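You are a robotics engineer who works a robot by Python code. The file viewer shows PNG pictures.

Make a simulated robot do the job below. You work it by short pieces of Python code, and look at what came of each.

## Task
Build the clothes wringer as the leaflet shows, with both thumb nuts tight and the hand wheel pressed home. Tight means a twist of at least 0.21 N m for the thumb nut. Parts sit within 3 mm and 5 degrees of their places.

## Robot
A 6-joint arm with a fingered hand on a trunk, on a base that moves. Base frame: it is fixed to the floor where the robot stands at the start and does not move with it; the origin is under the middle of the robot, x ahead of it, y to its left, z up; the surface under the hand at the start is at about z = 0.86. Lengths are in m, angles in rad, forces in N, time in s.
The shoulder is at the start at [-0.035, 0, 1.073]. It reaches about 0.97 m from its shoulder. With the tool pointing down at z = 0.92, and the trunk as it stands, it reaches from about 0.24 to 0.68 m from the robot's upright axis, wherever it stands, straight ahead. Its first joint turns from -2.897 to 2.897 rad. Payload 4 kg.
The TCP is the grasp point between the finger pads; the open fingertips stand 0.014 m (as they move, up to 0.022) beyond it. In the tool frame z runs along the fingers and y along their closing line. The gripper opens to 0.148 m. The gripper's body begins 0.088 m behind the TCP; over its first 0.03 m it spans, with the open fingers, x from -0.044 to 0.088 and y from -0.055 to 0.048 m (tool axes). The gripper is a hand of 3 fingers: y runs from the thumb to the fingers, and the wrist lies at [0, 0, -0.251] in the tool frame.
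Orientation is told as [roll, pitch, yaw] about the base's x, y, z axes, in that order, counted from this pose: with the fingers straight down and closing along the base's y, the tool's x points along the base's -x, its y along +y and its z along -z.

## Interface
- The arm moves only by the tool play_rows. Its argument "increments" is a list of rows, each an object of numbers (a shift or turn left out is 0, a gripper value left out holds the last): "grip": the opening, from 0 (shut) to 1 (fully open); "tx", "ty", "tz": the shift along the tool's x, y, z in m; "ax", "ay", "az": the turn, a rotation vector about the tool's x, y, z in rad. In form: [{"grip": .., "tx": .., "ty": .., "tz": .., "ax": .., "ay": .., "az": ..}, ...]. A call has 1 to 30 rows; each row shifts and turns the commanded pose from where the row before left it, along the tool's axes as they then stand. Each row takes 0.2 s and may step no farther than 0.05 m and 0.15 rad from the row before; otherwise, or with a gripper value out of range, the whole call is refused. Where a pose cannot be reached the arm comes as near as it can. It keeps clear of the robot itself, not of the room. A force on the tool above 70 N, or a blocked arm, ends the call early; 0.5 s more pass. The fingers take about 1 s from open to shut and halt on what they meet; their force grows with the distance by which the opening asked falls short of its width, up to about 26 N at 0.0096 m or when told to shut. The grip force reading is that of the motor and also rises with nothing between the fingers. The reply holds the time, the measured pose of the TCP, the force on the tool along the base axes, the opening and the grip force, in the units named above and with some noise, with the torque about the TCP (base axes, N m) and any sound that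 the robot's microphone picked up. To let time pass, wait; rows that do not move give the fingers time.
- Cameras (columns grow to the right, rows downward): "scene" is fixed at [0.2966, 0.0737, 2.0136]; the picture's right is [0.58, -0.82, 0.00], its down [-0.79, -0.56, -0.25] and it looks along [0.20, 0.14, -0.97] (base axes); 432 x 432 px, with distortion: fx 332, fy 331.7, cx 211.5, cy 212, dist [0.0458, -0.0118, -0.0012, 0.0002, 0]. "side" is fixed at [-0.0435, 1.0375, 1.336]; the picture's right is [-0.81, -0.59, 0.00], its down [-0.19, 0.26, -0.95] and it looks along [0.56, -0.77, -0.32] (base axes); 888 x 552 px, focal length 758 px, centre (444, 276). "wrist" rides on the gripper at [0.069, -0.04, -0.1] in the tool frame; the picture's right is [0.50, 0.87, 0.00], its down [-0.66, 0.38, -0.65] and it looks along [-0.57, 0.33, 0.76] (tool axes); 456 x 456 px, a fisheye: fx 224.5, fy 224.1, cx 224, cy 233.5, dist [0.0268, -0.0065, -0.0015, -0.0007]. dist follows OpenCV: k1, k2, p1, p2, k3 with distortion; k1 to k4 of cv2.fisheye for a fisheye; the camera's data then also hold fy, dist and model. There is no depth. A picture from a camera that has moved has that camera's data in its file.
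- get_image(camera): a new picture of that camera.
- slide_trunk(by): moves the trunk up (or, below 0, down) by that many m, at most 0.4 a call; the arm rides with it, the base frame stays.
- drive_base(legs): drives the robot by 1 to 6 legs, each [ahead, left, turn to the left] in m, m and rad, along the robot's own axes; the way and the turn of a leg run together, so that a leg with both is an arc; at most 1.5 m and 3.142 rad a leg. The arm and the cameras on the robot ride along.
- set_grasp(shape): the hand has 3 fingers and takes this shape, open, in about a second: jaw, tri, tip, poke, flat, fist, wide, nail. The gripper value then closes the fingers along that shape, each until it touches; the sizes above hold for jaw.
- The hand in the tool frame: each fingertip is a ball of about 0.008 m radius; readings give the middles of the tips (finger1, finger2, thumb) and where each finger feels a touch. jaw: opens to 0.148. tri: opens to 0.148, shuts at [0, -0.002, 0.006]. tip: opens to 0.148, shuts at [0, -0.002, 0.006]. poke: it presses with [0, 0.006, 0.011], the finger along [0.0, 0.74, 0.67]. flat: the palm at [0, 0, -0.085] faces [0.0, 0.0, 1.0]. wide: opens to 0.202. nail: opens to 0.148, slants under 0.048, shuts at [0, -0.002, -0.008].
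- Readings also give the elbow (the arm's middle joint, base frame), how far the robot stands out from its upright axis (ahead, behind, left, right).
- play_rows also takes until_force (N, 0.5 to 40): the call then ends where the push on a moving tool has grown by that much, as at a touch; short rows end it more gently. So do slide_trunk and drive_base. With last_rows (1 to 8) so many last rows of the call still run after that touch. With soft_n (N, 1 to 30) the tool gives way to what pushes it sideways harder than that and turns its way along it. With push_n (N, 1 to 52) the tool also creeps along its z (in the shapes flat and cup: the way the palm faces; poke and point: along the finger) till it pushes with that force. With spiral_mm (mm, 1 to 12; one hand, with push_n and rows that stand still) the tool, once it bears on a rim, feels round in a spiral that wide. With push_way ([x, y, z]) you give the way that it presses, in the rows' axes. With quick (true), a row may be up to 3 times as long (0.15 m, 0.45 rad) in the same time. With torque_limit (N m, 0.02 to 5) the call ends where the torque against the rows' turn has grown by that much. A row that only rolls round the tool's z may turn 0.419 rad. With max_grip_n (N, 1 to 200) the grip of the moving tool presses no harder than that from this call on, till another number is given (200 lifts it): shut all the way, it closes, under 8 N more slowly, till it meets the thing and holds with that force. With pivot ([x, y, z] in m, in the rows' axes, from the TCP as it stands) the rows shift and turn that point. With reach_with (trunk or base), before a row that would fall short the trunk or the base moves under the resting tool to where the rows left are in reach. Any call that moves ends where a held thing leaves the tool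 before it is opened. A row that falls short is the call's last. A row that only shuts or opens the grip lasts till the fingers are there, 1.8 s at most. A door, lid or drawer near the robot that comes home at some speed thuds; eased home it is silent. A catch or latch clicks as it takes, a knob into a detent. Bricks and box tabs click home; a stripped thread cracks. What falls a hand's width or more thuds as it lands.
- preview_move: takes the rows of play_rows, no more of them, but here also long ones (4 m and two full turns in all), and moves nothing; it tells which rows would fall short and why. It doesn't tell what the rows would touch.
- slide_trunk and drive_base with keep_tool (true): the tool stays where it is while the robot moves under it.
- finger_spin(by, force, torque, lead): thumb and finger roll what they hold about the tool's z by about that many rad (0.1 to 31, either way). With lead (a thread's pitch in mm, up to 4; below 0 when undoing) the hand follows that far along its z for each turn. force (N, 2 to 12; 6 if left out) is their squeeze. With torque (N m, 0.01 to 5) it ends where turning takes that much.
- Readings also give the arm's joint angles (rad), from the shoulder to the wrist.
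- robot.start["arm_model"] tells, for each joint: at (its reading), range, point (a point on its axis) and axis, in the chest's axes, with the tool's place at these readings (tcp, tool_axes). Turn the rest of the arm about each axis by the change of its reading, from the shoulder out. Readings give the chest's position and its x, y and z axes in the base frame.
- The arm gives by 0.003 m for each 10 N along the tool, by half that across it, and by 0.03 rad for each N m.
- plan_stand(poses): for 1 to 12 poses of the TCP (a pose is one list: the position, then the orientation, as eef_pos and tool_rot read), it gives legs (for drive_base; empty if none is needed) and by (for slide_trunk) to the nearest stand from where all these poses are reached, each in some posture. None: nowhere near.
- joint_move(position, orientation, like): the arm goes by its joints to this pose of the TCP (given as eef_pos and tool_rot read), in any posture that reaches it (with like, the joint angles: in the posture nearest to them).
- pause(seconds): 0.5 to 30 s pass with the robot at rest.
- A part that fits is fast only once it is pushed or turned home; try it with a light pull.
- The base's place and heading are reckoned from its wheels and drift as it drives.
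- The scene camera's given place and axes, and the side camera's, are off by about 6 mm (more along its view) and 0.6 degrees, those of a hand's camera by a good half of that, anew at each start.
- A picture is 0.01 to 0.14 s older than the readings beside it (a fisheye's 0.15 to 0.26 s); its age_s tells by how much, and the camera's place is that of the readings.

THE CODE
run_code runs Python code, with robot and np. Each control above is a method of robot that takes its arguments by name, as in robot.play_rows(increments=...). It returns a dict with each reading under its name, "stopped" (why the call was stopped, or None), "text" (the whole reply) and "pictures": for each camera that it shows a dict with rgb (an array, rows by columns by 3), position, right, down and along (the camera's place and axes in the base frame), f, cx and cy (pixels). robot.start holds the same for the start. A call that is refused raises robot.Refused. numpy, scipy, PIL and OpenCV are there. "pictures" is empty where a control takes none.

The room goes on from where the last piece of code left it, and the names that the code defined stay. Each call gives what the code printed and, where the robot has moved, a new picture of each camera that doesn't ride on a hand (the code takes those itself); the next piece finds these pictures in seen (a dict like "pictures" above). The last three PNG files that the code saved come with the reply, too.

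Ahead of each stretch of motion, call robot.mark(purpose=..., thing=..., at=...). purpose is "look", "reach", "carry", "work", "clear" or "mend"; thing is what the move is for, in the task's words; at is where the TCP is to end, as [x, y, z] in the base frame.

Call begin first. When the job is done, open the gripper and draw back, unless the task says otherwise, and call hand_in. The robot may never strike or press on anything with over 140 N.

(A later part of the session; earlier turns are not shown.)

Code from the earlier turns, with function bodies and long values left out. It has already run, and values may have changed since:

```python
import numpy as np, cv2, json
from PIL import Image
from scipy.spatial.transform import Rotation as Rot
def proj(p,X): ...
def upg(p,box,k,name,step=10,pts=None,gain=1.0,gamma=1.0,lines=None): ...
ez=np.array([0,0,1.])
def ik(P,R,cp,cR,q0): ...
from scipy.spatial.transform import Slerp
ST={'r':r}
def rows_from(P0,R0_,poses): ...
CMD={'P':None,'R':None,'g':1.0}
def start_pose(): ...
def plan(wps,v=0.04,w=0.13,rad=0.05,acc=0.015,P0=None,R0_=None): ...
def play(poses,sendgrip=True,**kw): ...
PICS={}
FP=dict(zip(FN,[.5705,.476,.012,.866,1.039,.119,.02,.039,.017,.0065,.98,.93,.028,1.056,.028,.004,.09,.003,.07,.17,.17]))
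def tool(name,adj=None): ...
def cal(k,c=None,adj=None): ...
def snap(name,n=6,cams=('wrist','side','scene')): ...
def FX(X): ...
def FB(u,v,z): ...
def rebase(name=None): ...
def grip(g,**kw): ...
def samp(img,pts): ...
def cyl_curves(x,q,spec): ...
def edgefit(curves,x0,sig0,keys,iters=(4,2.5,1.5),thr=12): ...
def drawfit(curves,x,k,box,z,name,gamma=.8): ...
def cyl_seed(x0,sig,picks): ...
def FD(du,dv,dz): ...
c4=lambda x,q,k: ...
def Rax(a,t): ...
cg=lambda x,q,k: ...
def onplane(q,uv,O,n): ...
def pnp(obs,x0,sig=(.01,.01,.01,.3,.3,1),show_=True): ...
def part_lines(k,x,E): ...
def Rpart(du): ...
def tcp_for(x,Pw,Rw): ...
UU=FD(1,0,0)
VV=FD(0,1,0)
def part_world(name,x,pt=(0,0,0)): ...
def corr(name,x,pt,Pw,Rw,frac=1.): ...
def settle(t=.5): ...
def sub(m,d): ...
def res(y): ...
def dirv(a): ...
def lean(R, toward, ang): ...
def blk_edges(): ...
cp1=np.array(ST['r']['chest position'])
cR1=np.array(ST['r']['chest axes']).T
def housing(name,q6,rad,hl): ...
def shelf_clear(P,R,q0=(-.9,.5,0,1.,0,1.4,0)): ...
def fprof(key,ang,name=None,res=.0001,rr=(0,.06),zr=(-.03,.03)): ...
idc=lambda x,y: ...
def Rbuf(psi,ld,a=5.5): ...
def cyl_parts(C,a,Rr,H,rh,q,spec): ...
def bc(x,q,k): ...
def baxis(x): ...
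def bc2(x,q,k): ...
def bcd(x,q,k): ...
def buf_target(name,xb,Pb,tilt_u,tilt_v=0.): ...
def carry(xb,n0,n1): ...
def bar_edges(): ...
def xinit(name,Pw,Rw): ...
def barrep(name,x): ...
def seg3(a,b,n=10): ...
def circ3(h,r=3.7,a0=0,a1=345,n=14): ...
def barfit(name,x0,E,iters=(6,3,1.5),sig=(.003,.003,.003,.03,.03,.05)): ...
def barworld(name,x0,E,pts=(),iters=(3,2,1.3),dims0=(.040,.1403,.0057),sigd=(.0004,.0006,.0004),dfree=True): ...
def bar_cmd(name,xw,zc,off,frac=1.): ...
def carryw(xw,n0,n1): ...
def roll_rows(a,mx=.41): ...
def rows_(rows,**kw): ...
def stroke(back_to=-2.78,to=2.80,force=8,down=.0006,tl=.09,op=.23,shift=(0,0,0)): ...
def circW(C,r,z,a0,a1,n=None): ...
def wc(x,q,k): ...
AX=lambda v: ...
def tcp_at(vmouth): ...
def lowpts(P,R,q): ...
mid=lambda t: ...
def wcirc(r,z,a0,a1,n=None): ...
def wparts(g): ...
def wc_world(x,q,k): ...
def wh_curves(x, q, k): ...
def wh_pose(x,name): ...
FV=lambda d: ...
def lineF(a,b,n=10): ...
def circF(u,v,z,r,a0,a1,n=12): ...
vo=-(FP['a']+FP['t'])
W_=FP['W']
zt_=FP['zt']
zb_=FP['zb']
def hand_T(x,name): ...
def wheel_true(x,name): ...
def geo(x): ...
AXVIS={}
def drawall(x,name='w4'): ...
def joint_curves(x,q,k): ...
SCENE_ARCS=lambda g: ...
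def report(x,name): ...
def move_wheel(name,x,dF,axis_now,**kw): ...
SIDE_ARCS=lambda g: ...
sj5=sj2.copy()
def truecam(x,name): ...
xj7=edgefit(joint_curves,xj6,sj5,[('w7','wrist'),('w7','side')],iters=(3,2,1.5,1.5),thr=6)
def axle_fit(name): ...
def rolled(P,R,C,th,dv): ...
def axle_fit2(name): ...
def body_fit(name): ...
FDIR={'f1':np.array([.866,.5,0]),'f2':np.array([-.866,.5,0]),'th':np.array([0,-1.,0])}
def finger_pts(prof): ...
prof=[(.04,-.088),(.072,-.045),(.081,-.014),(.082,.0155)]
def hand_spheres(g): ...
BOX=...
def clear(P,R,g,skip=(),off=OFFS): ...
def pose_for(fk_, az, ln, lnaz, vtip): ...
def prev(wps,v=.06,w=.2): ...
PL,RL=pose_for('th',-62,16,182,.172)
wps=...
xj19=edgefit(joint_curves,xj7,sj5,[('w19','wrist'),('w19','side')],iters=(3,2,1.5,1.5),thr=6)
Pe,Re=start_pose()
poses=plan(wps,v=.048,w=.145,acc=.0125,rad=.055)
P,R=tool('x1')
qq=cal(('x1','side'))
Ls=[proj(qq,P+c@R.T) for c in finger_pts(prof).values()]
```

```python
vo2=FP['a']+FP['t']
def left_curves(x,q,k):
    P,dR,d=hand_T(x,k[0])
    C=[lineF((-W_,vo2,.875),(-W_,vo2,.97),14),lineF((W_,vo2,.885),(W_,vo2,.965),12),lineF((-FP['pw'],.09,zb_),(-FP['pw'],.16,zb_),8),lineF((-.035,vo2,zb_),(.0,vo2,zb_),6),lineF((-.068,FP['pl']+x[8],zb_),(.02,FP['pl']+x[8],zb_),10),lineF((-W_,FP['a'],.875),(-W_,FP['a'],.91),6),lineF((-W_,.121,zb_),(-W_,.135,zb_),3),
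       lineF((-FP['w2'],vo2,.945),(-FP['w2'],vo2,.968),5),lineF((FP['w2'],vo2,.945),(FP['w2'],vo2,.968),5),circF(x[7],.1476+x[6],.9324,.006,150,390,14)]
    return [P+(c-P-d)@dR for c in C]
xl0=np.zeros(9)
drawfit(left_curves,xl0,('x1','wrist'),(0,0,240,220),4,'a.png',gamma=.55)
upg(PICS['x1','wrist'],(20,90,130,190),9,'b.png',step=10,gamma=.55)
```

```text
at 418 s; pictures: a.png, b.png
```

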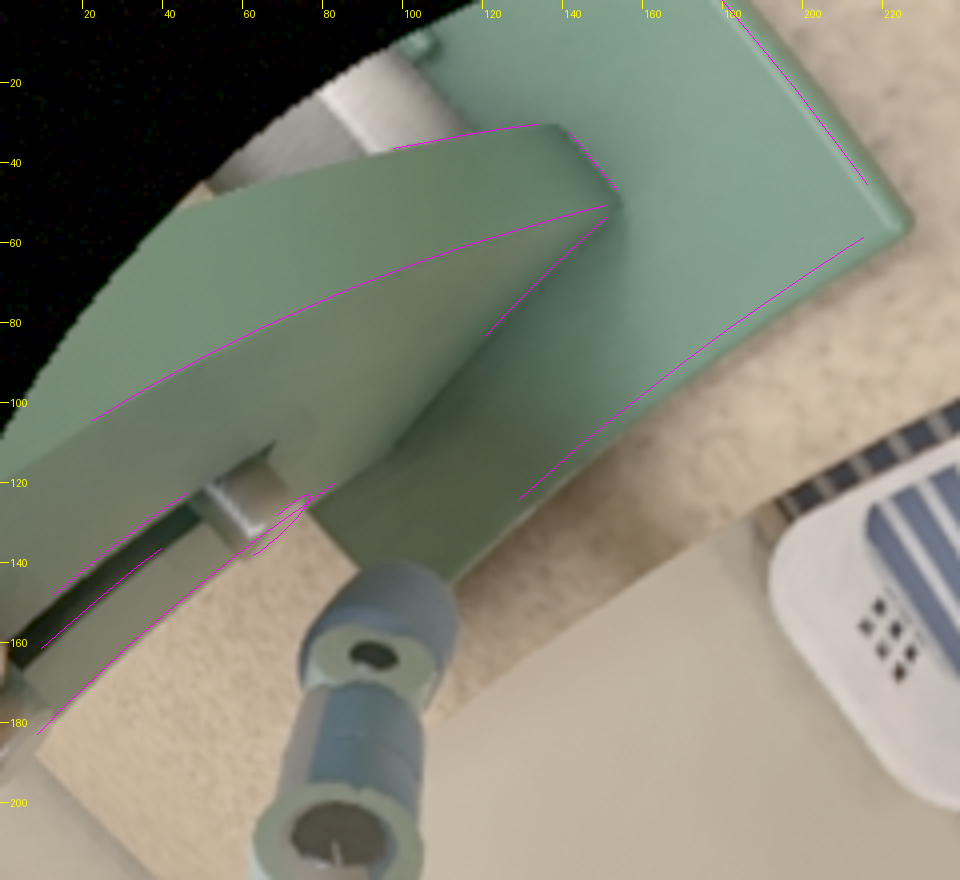

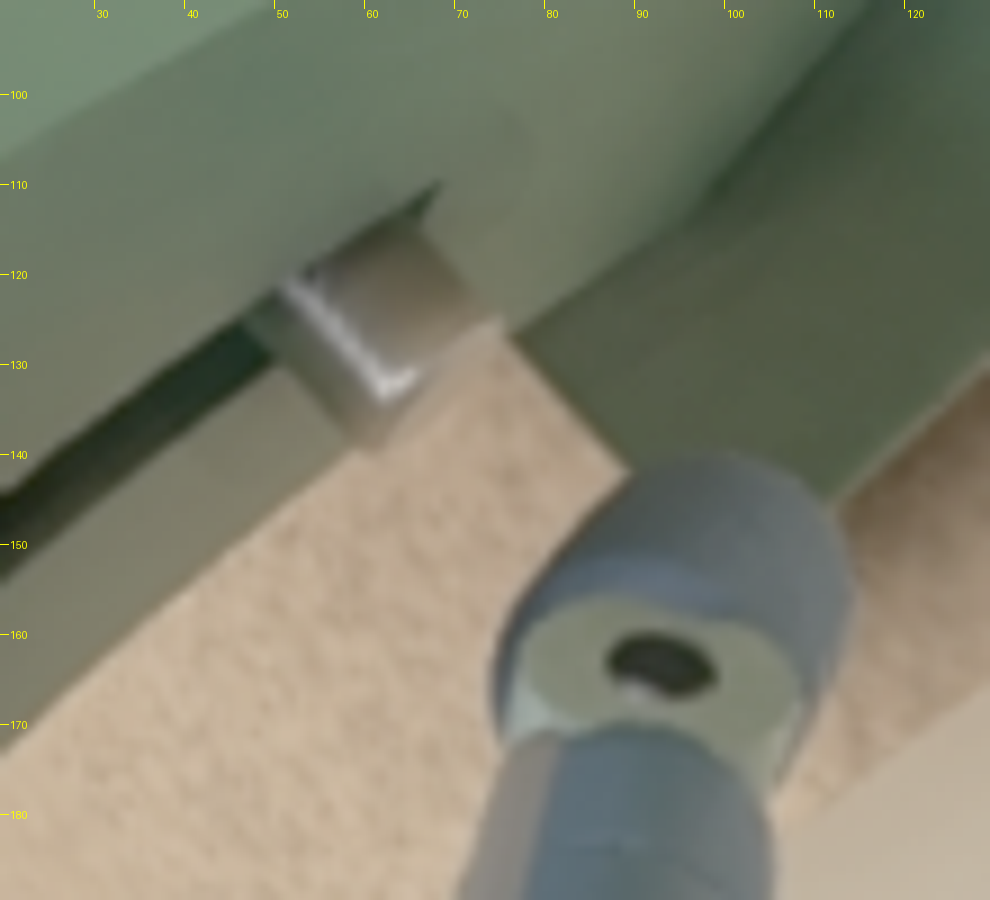

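```python
xb1,_=body_fit('x1')
Pe,Re=start_pose()
ds=np.r_[.002,.005,.008,.011,.013,np.arange(.0145,.0216,.001)]
robot.mark(purpose='mend',thing='cream roller',at=[float(x) for x in Pe-.017*VV])
r=play([(Pe-VV*d,Re,None) for d in ds],sendgrip=False,until_force=14)
settle(.5);snap('x2',n=8);rebase('x2')
xb2,cb_=body_fit('x2')
drawfit(left_curves,xl0,('x2','wrist'),(0,0,240,220),4,'a.png',gamma=.55)
upg(PICS['x2','wrist'],(20,90,130,190),9,'b.png',step=10,gamma=.55)
drawfit(cb_,xb2,('x2','side'),(320,320,440,450),7,'c.png',gamma=.7)
```

```text
x1 body fit [3.3 2.9] sd [0.3 0.6] med 0.21
t 421.4 stopped None TCP(flz) [0.5219 0.7021 0.9313] rot [ -7.39 -14.44  31.02] F(flz) [2.1 7.7 1.7] M [-0.188 -0.06   0.45 ]
   opening: 0.1458 | grasp_force: 0.2 | fingertips: [[0.071, 0.0404, 0.0057], [-0.071, 0.0408, 0.0058], [0.0004, -0.079, 0.007]] | touch: [-, -, [0.0057, -0.0858, 0.0044]] | joint angles: [-1.176, 0.888, 0.0, 0.972, -0.452, 1.114, -0.785] | joints allow a turn about the tool's z of: [3.665, -2.094] | trunk [-0.225, 0.092]
t 421.9 stopped None TCP(flz) [0.5209 0.7033 0.9302] rot [ -7.39 -14.44  31.02] F(flz) [ 0.3 10.6  2.6] M [-0.18  -0.072  0.45 ]
   mean force: [-0.84, 9.08, 2.68] | opening: 0.1469 | grasp_force: 0.2 | fingertips: [[0.071, 0.0404, 0.0057], [-0.071, 0.0408, 0.0058], [0.0004, -0.0803, 0.0073]] | touch: [-, -, [0.0047, -0.087, 0.0058]] | joint angles: [-1.176, 0.89, 0.0, 0.969, -0.452, 1.115, -0.785] | trunk [-0.225, 0.092]
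x2 pose [0.5217 0.7027 0.9307] [ -7.46 -14.45  31.04]
cmd [0.5225 0.6994 0.93  ] [ -7.18 -14.32  30.08] fit 0.0008
  measured-commanded [-0.8  3.3  0.7] [-0.17 -0.25  0.89]
x2 body fit [3.4 2.9] sd [0.3 0.6] med 0.13
at 422 s; pictures: scene, side, a.png, b.png, c.png
```

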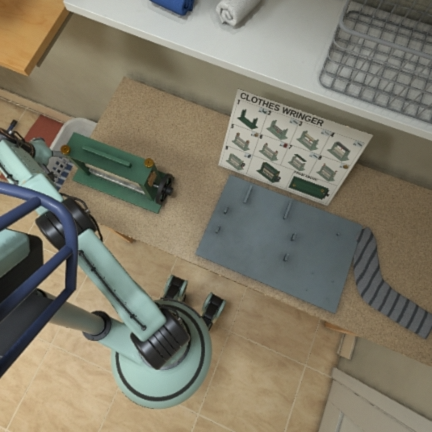

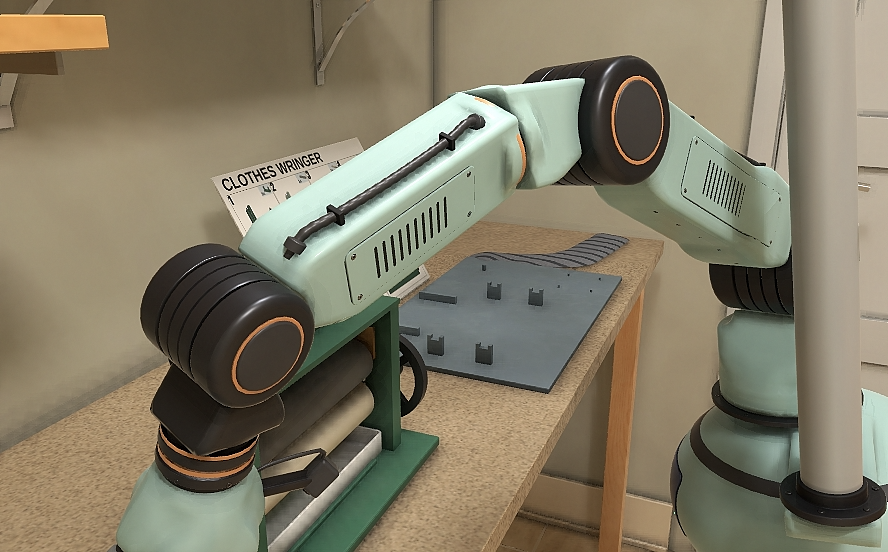

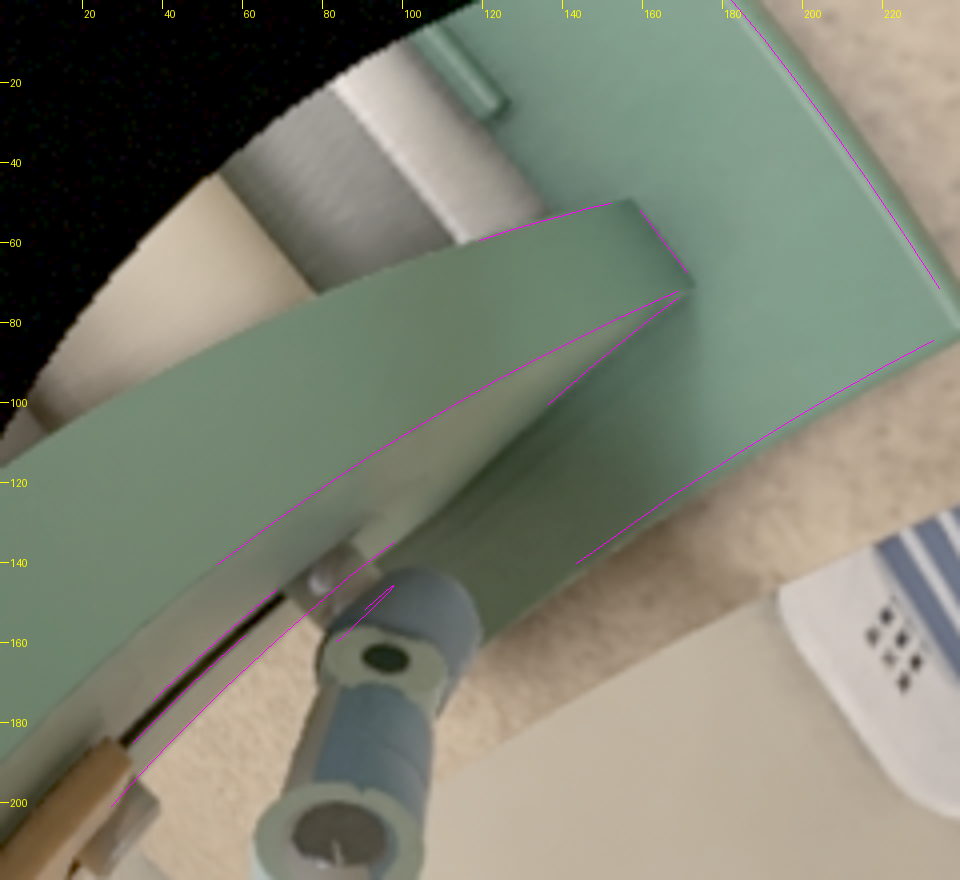

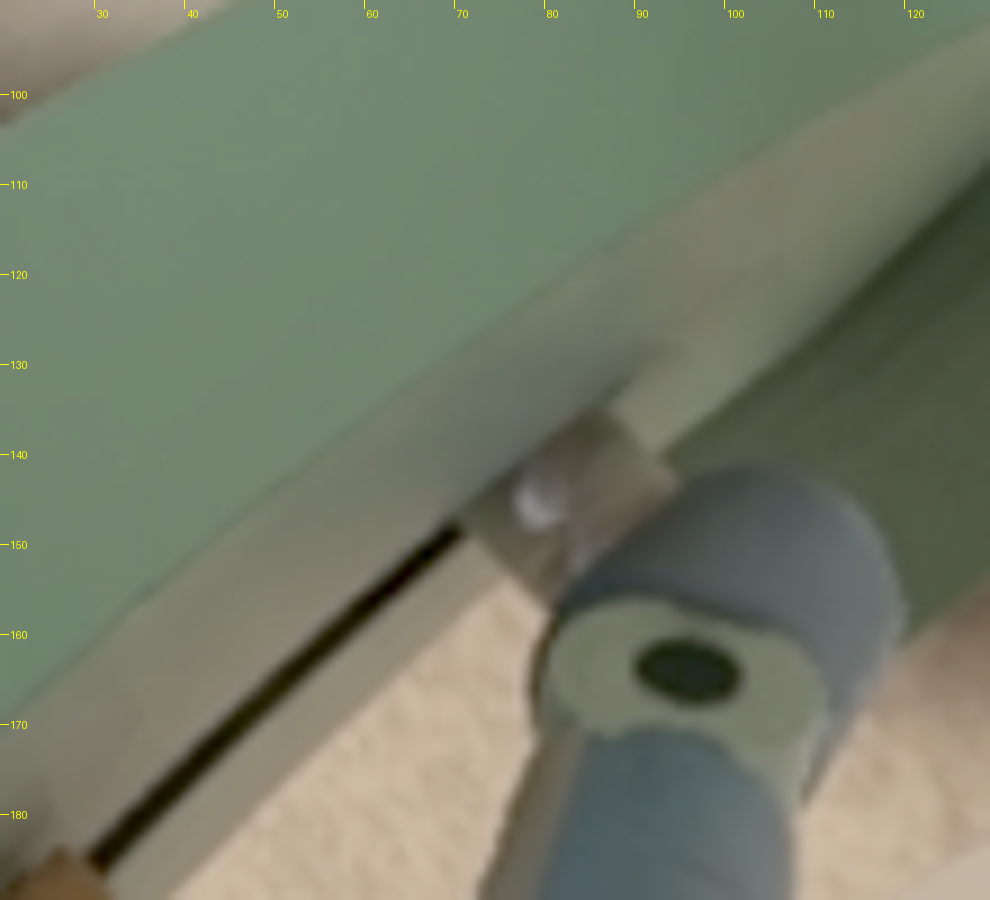

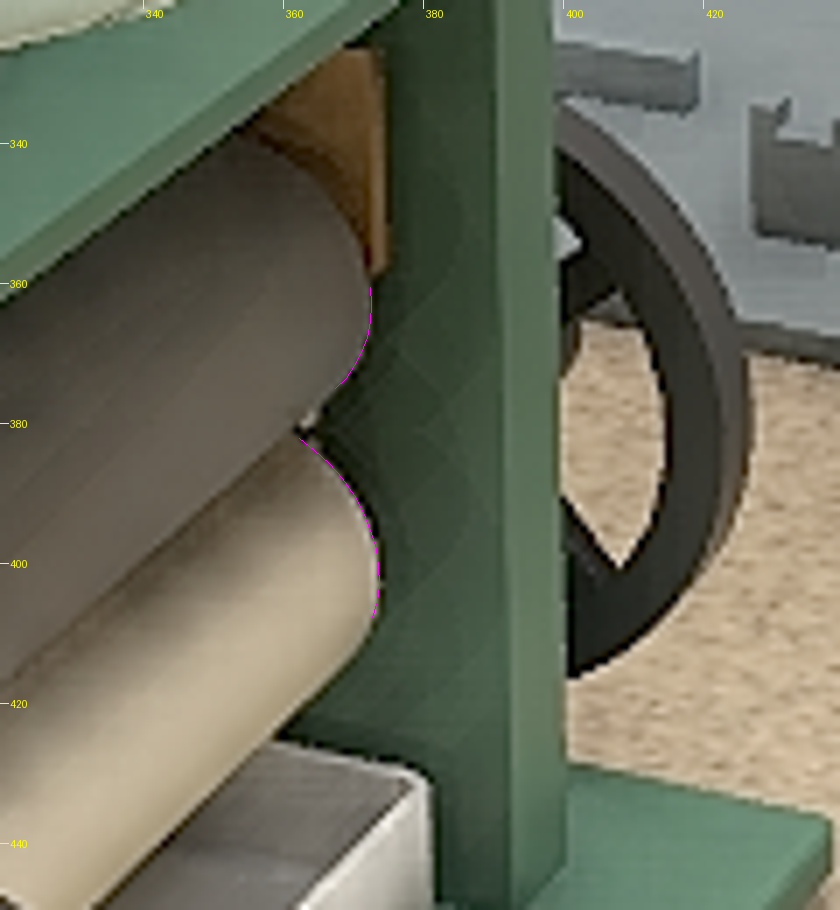

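```python
Pe,Re=start_pose()
r=play([(Pe-VV*d,Re,None) for d in (.0007,.0014,.0021,.0028,.0035)],sendgrip=False,until_force=9)
settle(.5);snap('x3',n=8);rebase('x3')
xb3,cb_=body_fit('x3')
upg(PICS['x3','wrist'],(20,90,130,190),9,'b.png',step=10,gamma=.55)
drawfit(cb_,xb3,('x3','side'),(320,320,440,450),7,'c.png',gamma=.7)
```

```text
t 423.4 stopped None TCP(flz) [0.5211 0.6993 0.9292] rot [ -7.16 -14.44  30.79] F(flz) [-0.9 11.2  1.2] M [-0.101 -0.039  0.34 ]
   opening: 0.1473 | grasp_force: 0.0 | fingertips: [[0.071, 0.0404, 0.0057], [-0.071, 0.0408, 0.0058], [0.0002, -0.082, 0.0061]] | touch: [-, -, [0.0053, -0.0891, 0.0042]] | joint angles: [-1.173, 0.88, 0.0, 0.991, -0.45, 1.101, -0.78] | joints allow a turn about the tool's z of: [3.665, -2.094] | trunk [-0.225, 0.092]
t 423.9 stopped None TCP(flz) [0.5212 0.6992 0.9293] rot [ -7.16 -14.5   30.79] F(flz) [-1.7 10.6  0. ] M [-0.085 -0.012  0.32 ]
   mean force: [-3.45, 9.93, 0.91] | opening: 0.1474 | grasp_force: 0.0 | fingertips: [[0.071, 0.0404, 0.0057], [-0.071, 0.0408, 0.0058], [0.0002, -0.082, 0.0061]] | touch: [-, -, [0.0045, -0.0905, 0.0042]] | joint angles: [-1.173, 0.88, 0.0, 0.993, -0.45, 1.101, -0.78] | trunk [-0.225, 0.092]
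x3 pose [0.5211 0.6996 0.9295] [ -7.17 -14.47  30.82]
cmd [0.5224 0.696  0.9299] [ -7.19 -14.33  30.08] fit 0.0008
  measured-commanded [-1.3  3.6 -0.5] [ 0.09 -0.11  0.74]
x3 body fit [-2.  -2.6] sd [0.3 0.6] med 0.17
at 424 s; pictures: scene, side, b.png, c.png
```

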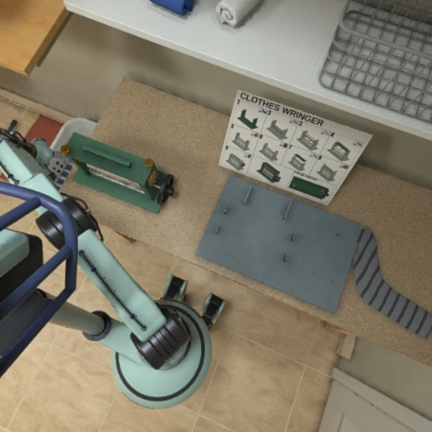

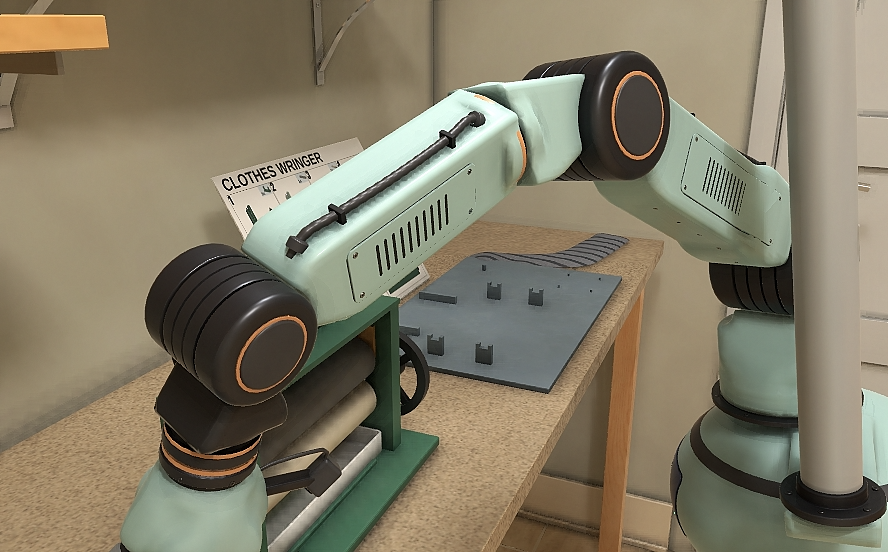

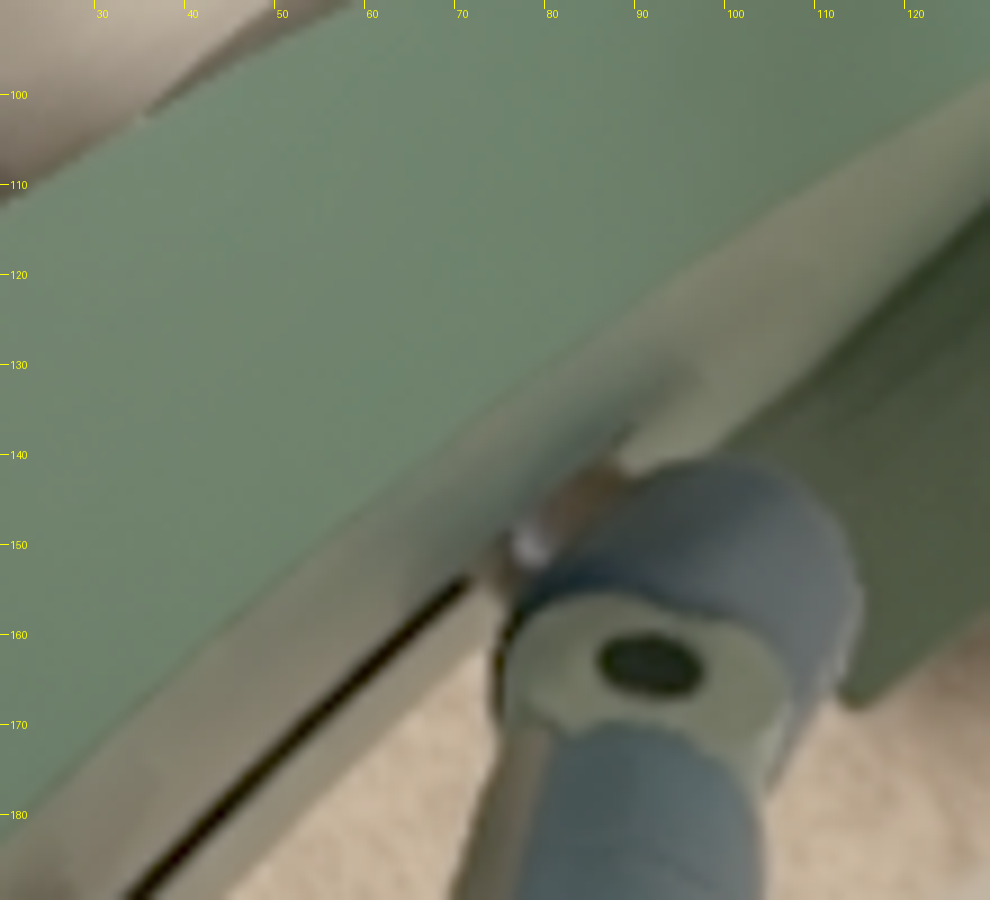

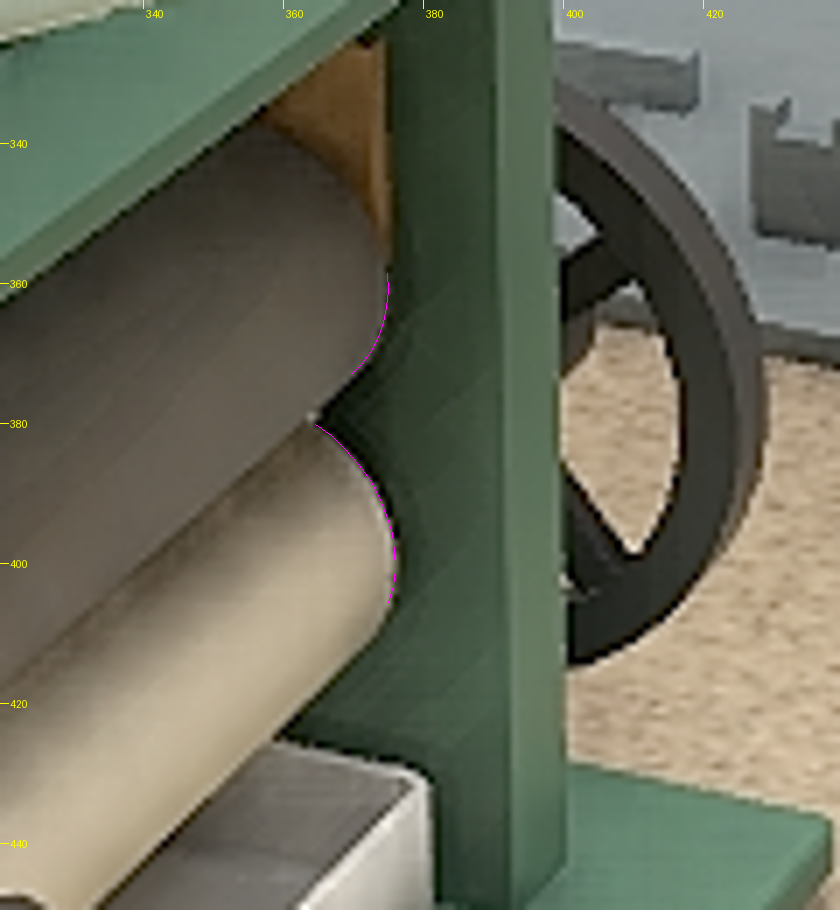

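```python
Pe,Re=start_pose()
print({k:np.degrees(np.arctan2((Re@d)@VV,(Re@d)@UU)).round() for k,d in FDIR.items()})
BOX['rim']=([-.057,-.184,.875],[.057,-.163,.989]);BOX['knob']=([-.0155,-.203,.917],[.0155,-.17,.948])
PK,RK=pose_for('f1',172,12,205,-.228)
sl=Slerp([0,1],Rot.from_matrix([Re,RK]));print(FX(PK),np.degrees(Rot.from_matrix(RK@Re.T).magnitude()))
wps=[(Pe+.028*VV+.012*ez-.003*UU,Re,1.),(FB(-.06,.255,1.10),Re,.7),(FB(-.04,.12,1.145),sl(.2).as_matrix(),.7),(FB(.035,-.15,1.145),sl(.8).as_matrix(),1.),(PK-.02*VV+.145*ez-.012*UU,RK,1.),(PK,RK,1.)]
CMD['g']=1.
poses=plan(wps,v=.048,w=.145,acc=.011,rad=.055)
q_=np.array(ST['r']['joint angles']);print(len(poses))
for P,R,g in poses:
    q_,e=ik(P,R,cp1,cR1,q_);print(FX(P).round(3),round(g,2),q_.round(2),round(e,3),clear(P,R,g,off=np.zeros(3)),clear(P,R,g),shelf_clear(P,R,q_)[0])
print(clear(PK+.02*VV,RK,1,skip=('knob',),off=np.zeros(3)))
print(robot.preview_move(increments=rows_from(Pe,Re,[(a,b,None) for a,b,c in poses]))['text'])
```

```text
{'f1': np.float64(178.0), 'f2': np.float64(59.0), 'th': np.float64(-63.0)}
[ 0.0783 -0.2408  0.9545] 9.558088798726875
23
[-0.041  0.225  0.932] 1.0 [-1.18  0.89  0.    0.97 -0.45  1.12 -0.77] 0.0 (np.float64(0.004), 'body') (np.float64(-0.001), 'body') 0.16
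[-0.042  0.24   0.94 ] 1.0 [-1.19  0.93  0.    0.86 -0.44  1.18 -0.79] 0.0 (np.float64(0.018), 'grey') (np.float64(0.013), 'body') 0.157
[-0.045  0.248  0.963] 0.96 [-1.2   0.95  0.    0.77 -0.43  1.26 -0.81] 0.0 (np.float64(0.023), 'grey') (np.float64(0.019), 'grey') 0.146
[-0.049  0.25   1.001] 0.89 [-1.22  0.94  0.    0.68 -0.42  1.36 -0.84] 0.0 (np.float64(0.031), 'grey') (np.float64(0.024), 'grey') 0.131
[-0.054  0.252  1.048] 0.8 [-1.24  0.97  0.    0.49 -0.41  1.51 -0.89] 0.0 (np.float64(0.04), 'nutL') (np.float64(0.035), 'nutL') 0.121
[-0.057  0.244  1.087] 0.71 [-1.25  0.96  0.    0.39 -0.41  1.61 -0.92] 0.0 (np.float64(0.042), 'nutL') (np.float64(0.035), 'nutL') 0.119
[-0.054  0.215  1.112] 0.7 [-1.23  0.8   0.    0.63 -0.41  1.53 -0.9 ] 0.0 (np.float64(0.039), 'nutL') (np.float64(0.032), 'nutL') 0.11
[-0.048  0.172  1.128] 0.7 [-1.19  0.62  0.    0.89 -0.39  1.43 -0.89] 0.0 (np.float64(0.05), 'nutL') (np.float64(0.044), 'nutL') 0.098
[-0.04   0.128  1.139] 0.7 [-1.15  0.49  0.    1.08 -0.38  1.37 -0.91] 0.0 (np.float64(0.058), 'ridge') (np.float64(0.052), 'ridge') 0.087
[-0.03   0.083  1.145] 0.74 [-1.09  0.37  0.    1.23 -0.36  1.31 -0.94] 0.0 (np.float64(0.063), 'ridge') (np.float64(0.057), 'ridge') 0.088
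[-0.017  0.038  1.145] 0.79 [-1.01  0.28  0.    1.36 -0.33  1.25 -1.  ] 0.0 (np.float64(0.063), 'ridge') (np.float64(0.057), 'ridge') 0.105
[-0.005 -0.007  1.145] 0.84 [-0.93  0.2   0.    1.46 -0.3   1.21 -1.07] 0.0 (np.float64(0.064), 'ridge') (np.float64(0.059), 'ridge') 0.135
[ 0.008 -0.053  1.145] 0.89 [-0.83  0.13  0.    1.54 -0.26  1.17 -1.16] 0.0 (np.float64(0.064), 'body') (np.float64(0.058), 'body') 0.172
[ 0.02  -0.098  1.145] 0.94 [-0.73  0.07  0.    1.6  -0.21  1.14 -1.26] 0.0 (np.float64(0.058), 'ridge') (np.float64(0.053), 'ridge') 0.213
[ 0.033 -0.142  1.141] 0.99 [-0.61  0.03  0.    1.64 -0.16  1.11 -1.38] 0.0 (np.float64(0.057), 'body') (np.float64(0.051), 'body') 0.254
[ 0.045 -0.185  1.13 ] 1.0 [-0.49  0.01  0.    1.69 -0.11  1.08 -1.5 ] 0.0 (np.float64(0.056), 'body') (np.float64(0.054), 'body') 0.295
[ 0.057 -0.226  1.112] 1.0 [-0.38  0.01  0.    1.73 -0.05  1.03 -1.63] 0.0 (np.float64(0.072), 'nutR') (np.float64(0.075), 'nutR') 0.337
[ 0.065 -0.25   1.084] 1.0 [-0.3   0.03  0.    1.78 -0.01  0.96 -1.7 ] 0.0 (np.float64(0.077), 'rim') (np.float64(0.076), 'rim') 0.364
[ 0.071 -0.253  1.044] 1.0 [-0.29  0.08  0.    1.84 -0.01  0.85 -1.72] 0.0 (np.float64(0.053), 'rim') (np.float64(0.055), 'rim') 0.369
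[ 0.074 -0.248  1.005] 1.0 [-0.29  0.14  0.    1.88 -0.01  0.75 -1.71] 0.0 (np.float64(0.035), 'knob') (np.float64(0.035), 'knob') 0.367
[ 0.076 -0.244  0.978] 1.0 [-0.3   0.18  0.    1.91 -0.01  0.68 -1.71] 0.0 (np.float64(0.018), 'knob') (np.float64(0.022), 'knob') 0.368
[ 0.078 -0.242  0.961] 1.0 [-0.3   0.21  0.    1.92 -0.02  0.64 -1.7 ] 0.0 (np.float64(0.015), 'knob') (np.float64(0.02), 'knob') 0.369
[ 0.078 -0.241  0.955] 1.0 [-0.3   0.22  0.    1.92 -0.02  0.63 -1.7 ] 0.0 (np.float64(0.014), 'knob') (np.float64(0.019), 'knob') 0.37
(np.float64(0.013), 'rim')
every row is in reach
fingertips at the last pose, as now bent (base frame): [[0.503, 0.369, 0.934], [0.615, 0.45, 0.964], [0.631, 0.309, 0.948]]
at 424 s; pictures: scene, side
```

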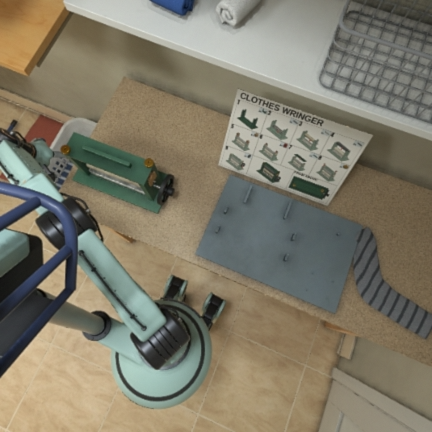

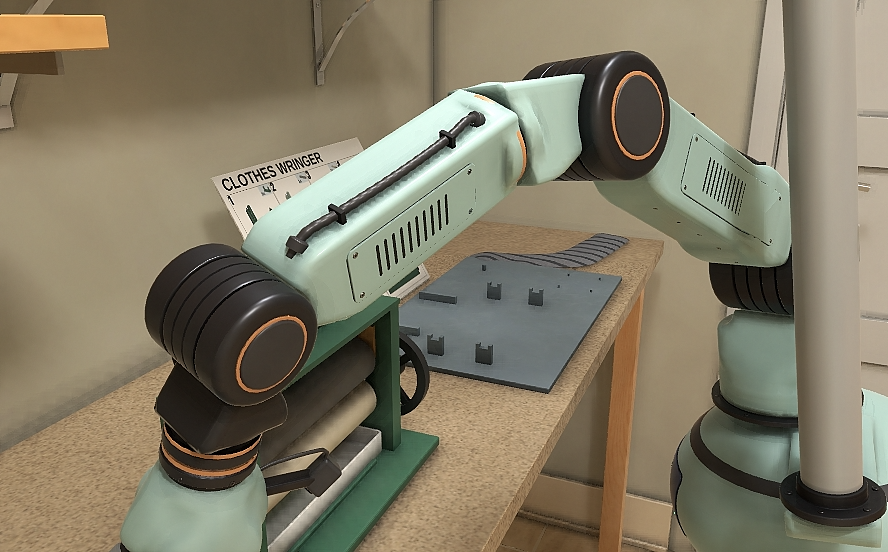

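```python
wps[2]=(FB(-.028,.12,1.145),sl(.25).as_matrix(),.75)
poses=plan(wps,v=.045,w=.145,acc=.009,rad=.055)
t=robot.preview_move(increments=rows_from(Pe,Re,[(a,b,None) for a,b,c in poses]))['text'];print(len(poses),t.split('\n')[0]);assert t.startswith('every row')
robot.mark(purpose='mend',thing='hand wheel',at=[float(x) for x in PK])
r=play(poses)
settle(.5);snap('y1',n=8);rebase('y1')
x_,c_=axle_fit2('y1');xb_,cb_=body_fit('y1')
Image.fromarray(PICS['y1','wrist']['rgb']).resize((912,912),Image.BICUBIC).save('a.png')
drawfit(c_,x_,('y1','side'),(160,430,270,552),8,'b.png',gamma=.7)
P,R=tool('y1');qq=cal(('y1','side'));Ls=[proj(qq,P+c@R.T) for c in finger_pts(prof).values()]
upg(PICS['y1','side'],(300,240,480,440),5,'c.png',step=20,lines=Ls,pts=np.concatenate(Ls),gamma=.8)
```

```text
25 every row is in reach
t 429.3 stopped None TCP(flz) [0.6494 0.2386 0.9548] rot [  0.69 -12.09  23.  ] F(flz) [-0.8 -0.8 -0.4] M [ 0.027 -0.016  0.   ]
   opening: 0.1482 | grasp_force: 0.0 | fingertips: [[0.071, 0.0404, 0.0057], [-0.071, 0.0408, 0.0058], [0.0002, -0.082, 0.0061]] | joint angles: [-0.304, 0.227, 0.0, 1.922, -0.016, 0.623, -1.698] | joints allow a turn about the tool's z of: [4.712, -1.222] | trunk [-0.225, 0.092]
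t 429.8 stopped None TCP(flz) [0.6493 0.2385 0.9548] rot [  0.69 -12.09  23.  ] F(flz) [ 0.2  0.4 -0.7] M [ 0.01  -0.002 -0.06 ]
   mean force: [-0.14, -0.07, 0.43] | opening: 0.1482 | grasp_force: 0.1 | fingertips: [[0.071, 0.0404, 0.0057], [-0.071, 0.0408, 0.0058], [0.0002, -0.082, 0.0061]] | joint angles: [-0.304, 0.227, 0.0, 1.922, -0.016, 0.623, -1.698] | trunk [-0.225, 0.092]
y1 pose [0.6502 0.2388 0.955 ] [  0.72 -12.07  22.96]
cmd [0.6508 0.2382 0.9546] [  0.66 -11.99  23.05] fit 0.0009
  measured-commanded [-0.6  0.6  0.4] [ 0.08 -0.05 -0.08]
y1 fit [-1.8 -2.4  0.5  0.4 -0.8] sd [0.2 0.2 0.2 0.2 0.1] med 0.15
y1 body fit [-1.7 -1.9] sd [0.3 0.6] med 0.14
at 430 s; pictures: scene, side, a.png, b.png, c.png
```

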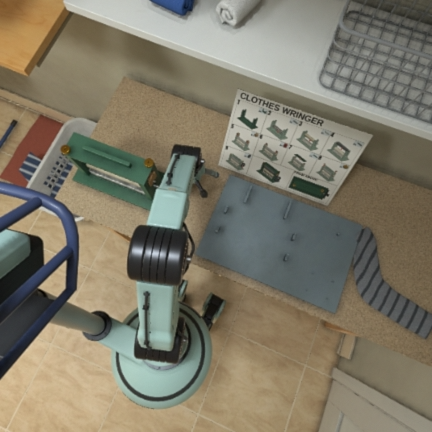

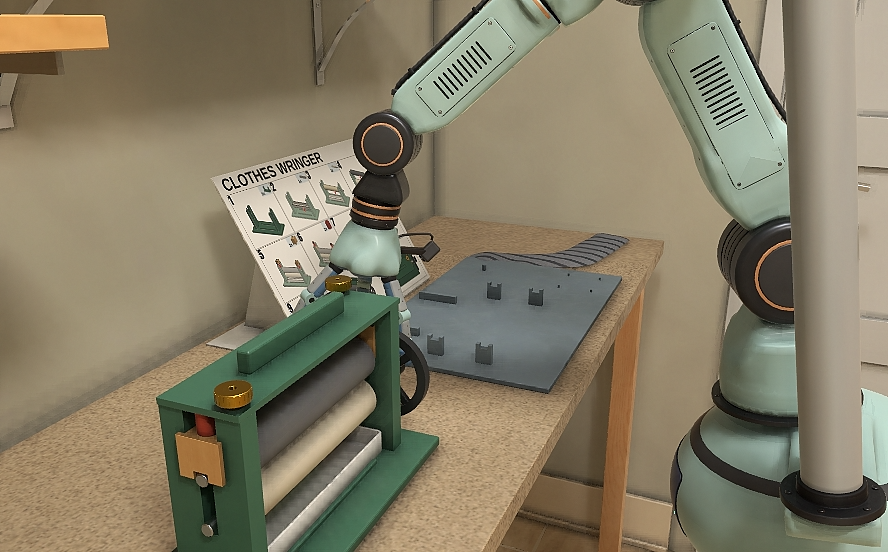

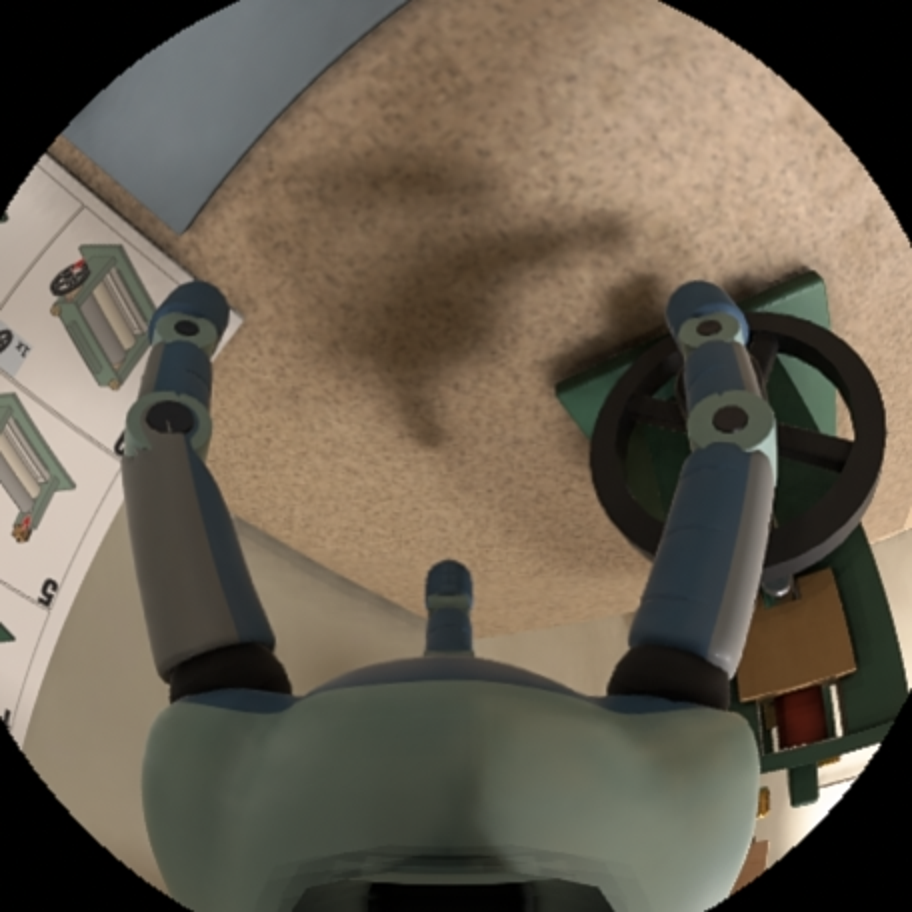

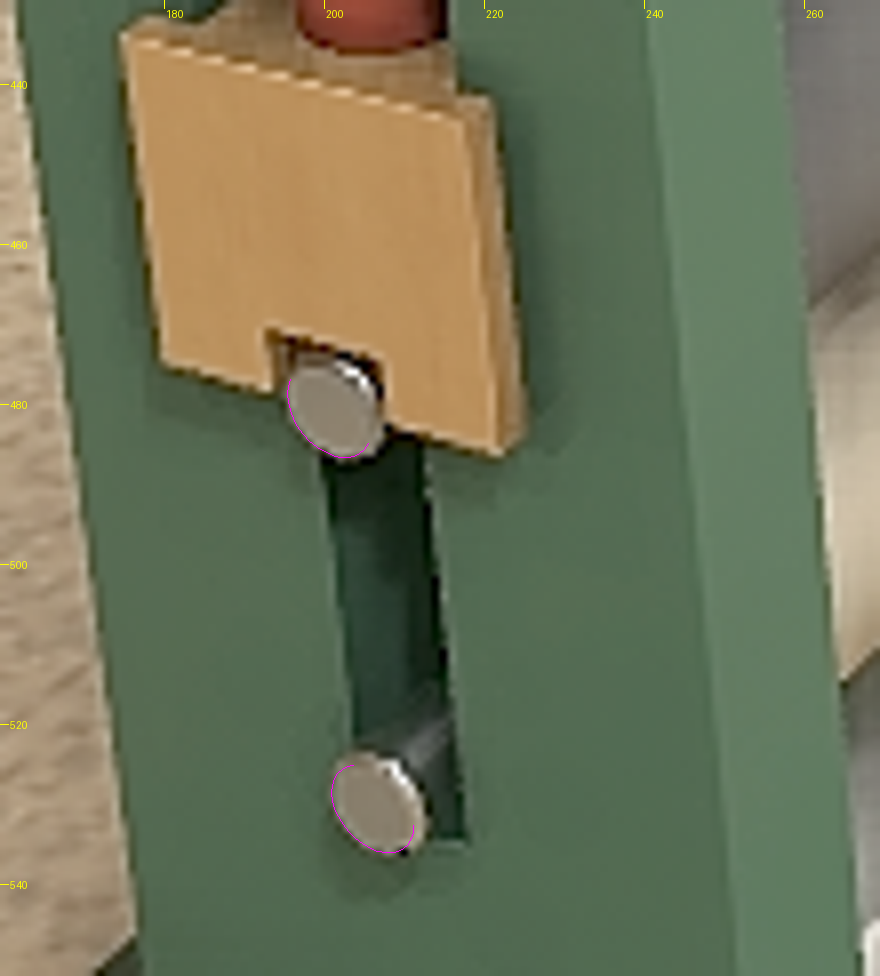

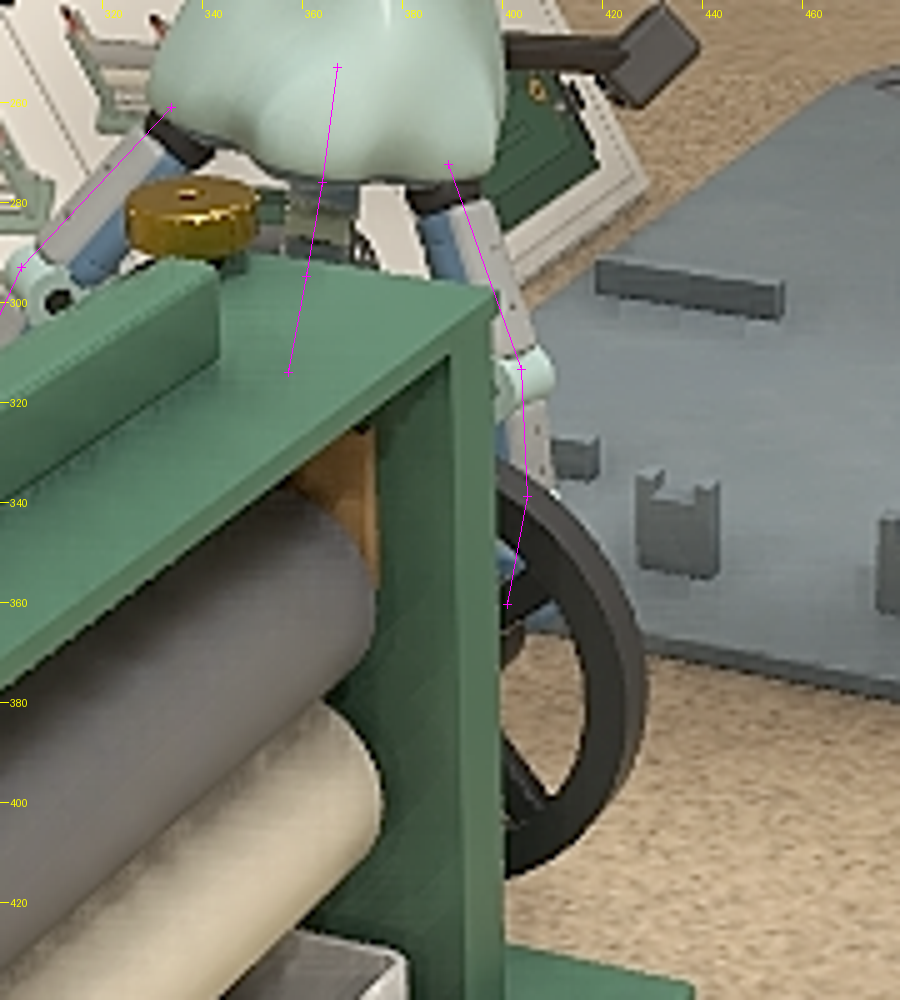

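```python
def axle_fit3(name,v0):
    def c_(x,q,k):
        return [circF(x[2],.145+x[0],.9324,.0058,-175,70,24),circF(x[3],.145+x[1],.9795,.0058,-150,30,18)]
    print(name,end=' ');return edgefit(c_,[v0,v0-.0007,.0003,.0005],[.005,.005,.002,.002],[(name,'side')],iters=(1.5,1.2,1.2),thr=8),c_
axle_fit3('w4',0);axle_fit3('w19',.0025);x_,c_=axle_fit3('y1',-.0028)
drawfit(c_,x_,('y1','side'),(180,465,230,550),11,'b.png',gamma=.7)
def right_curves(x,q,k):
    P,dR,d=hand_T(x,k[0]);vm=-.1605+x[6]
    C=[circF(x[7],vm-.0188,.9324,.0561,*a) for a in ((-20,50,10),(-150,-125,5),(150,200,8))]+[circF(x[7],vm-.0188,.9324,.0451,*a) for a in ((-20,30,8),(150,200,8))]
    C+=[lineF((-W_,vo,.985),(-W_,vo,1.03),8),lineF((-FP['pw'],-.16,zb_),(-FP['pw'],-.14,zb_),4),lineF((.045,-.167,zb_-.008),(.07,-.167,zb_-.008),4),lineF((-.03,vo,zt_+.006),(.0,vo,zt_+.006),5)]
    return [P+(c-P-d)@dR for c in C]
xr0=np.zeros(8);xr0[6]=-.0028
q=cal(('y1','wrist'))
upg(PICS['y1','wrist'],(260,110,456,420),3,'a.png',step=20,gamma=.5,lines=[proj(q,c) for c in right_curves(xr0,q,('y1','wrist'))]+[proj(q,circF(0,-.1605-.0028-.0388,.9324,.0155,0,360,30))])
```

```text
w4 fit [ 0.1 -0.3  0.2  0.6] sd [0.2 0.2 0.2 0.2] med 0.31
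w19 fit [2.6 1.8 0.3 0.5] sd [0.2 0.2 0.2 0.2] med 0.28
y1 fit [-2.5 -3.1  0.4  0.4] sd [0.2 0.2 0.2 0.2] med 0.29
at 430 s; pictures: b.png, a.png
```

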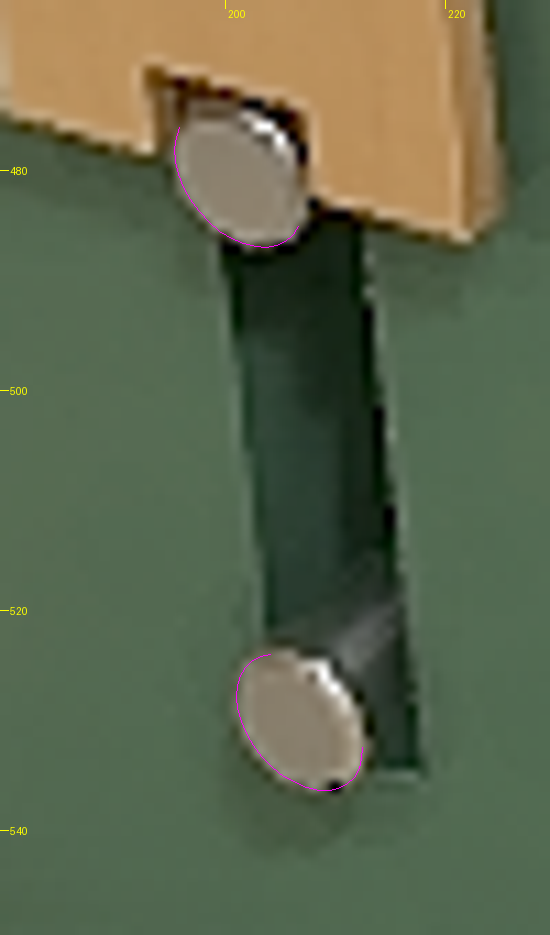

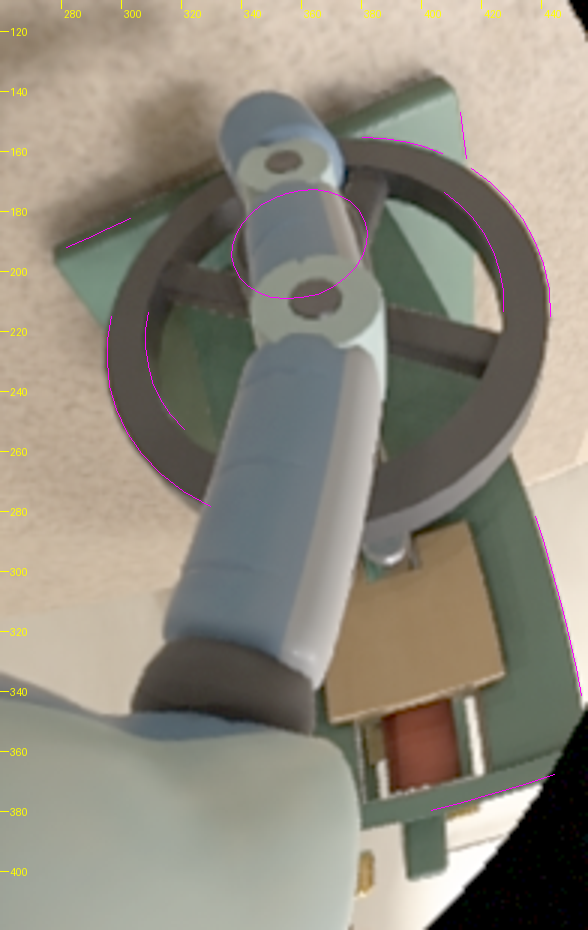

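```python
Pe,Re=start_pose()
ds=np.r_[.002,.005,.008,.011,.0135,.015,.016,.017,.018,.0187]
robot.mark(purpose='mend',thing='hand wheel',at=[float(x) for x in Pe+.018*VV])
r=play([(Pe+VV*d,Re,None) for d in ds]+[(Pe+VV*ds[-1],Re,None)]*3,sendgrip=False,until_force=12)
snap('y2',n=8);rebase('y2')
x_,c_=axle_fit3('y2',-.0022)
upg(PICS['y2','wrist'],(240,80,456,420),3,'a.png',step=20,gamma=.5)
```

```text
t 432.7 stopped None TCP(flz) [0.6495 0.2547 0.9554] rot [  0.74 -12.09  23.22] F(flz) [ 0.5 -2.   0.4] M [-0.059  0.013  0.16 ]
   mean force: [0.56, -1.84, 0.08] | opening: 0.1482 | grasp_force: 0.1 | fingertips: [[0.0712, 0.0403, 0.0054], [-0.071, 0.0408, 0.0058], [0.0002, -0.082, 0.0061]] | touch: [[0.0691, 0.0455, 0.0077], -, -] | joint angles: [-0.34, 0.239, 0.0, 1.902, -0.038, 0.63, -1.651] | joints allow a turn about the tool's z of: [4.538, -1.396] | trunk [-0.225, 0.092]
y2 pose [0.6503 0.2548 0.9553] [  0.71 -12.12  23.28]
cmd [0.6507 0.2569 0.9543] [  0.66 -12.    23.06] fit 0.0009
  measured-commanded [-0.4 -2.1  0.9] [ 0.09 -0.09  0.23]
y2 fit [-2.4 -3.1  0.4  0.5] sd [0.2 0.2 0.2 0.2] med 0.27
at 433 s; pictures: scene, side, a.png
```

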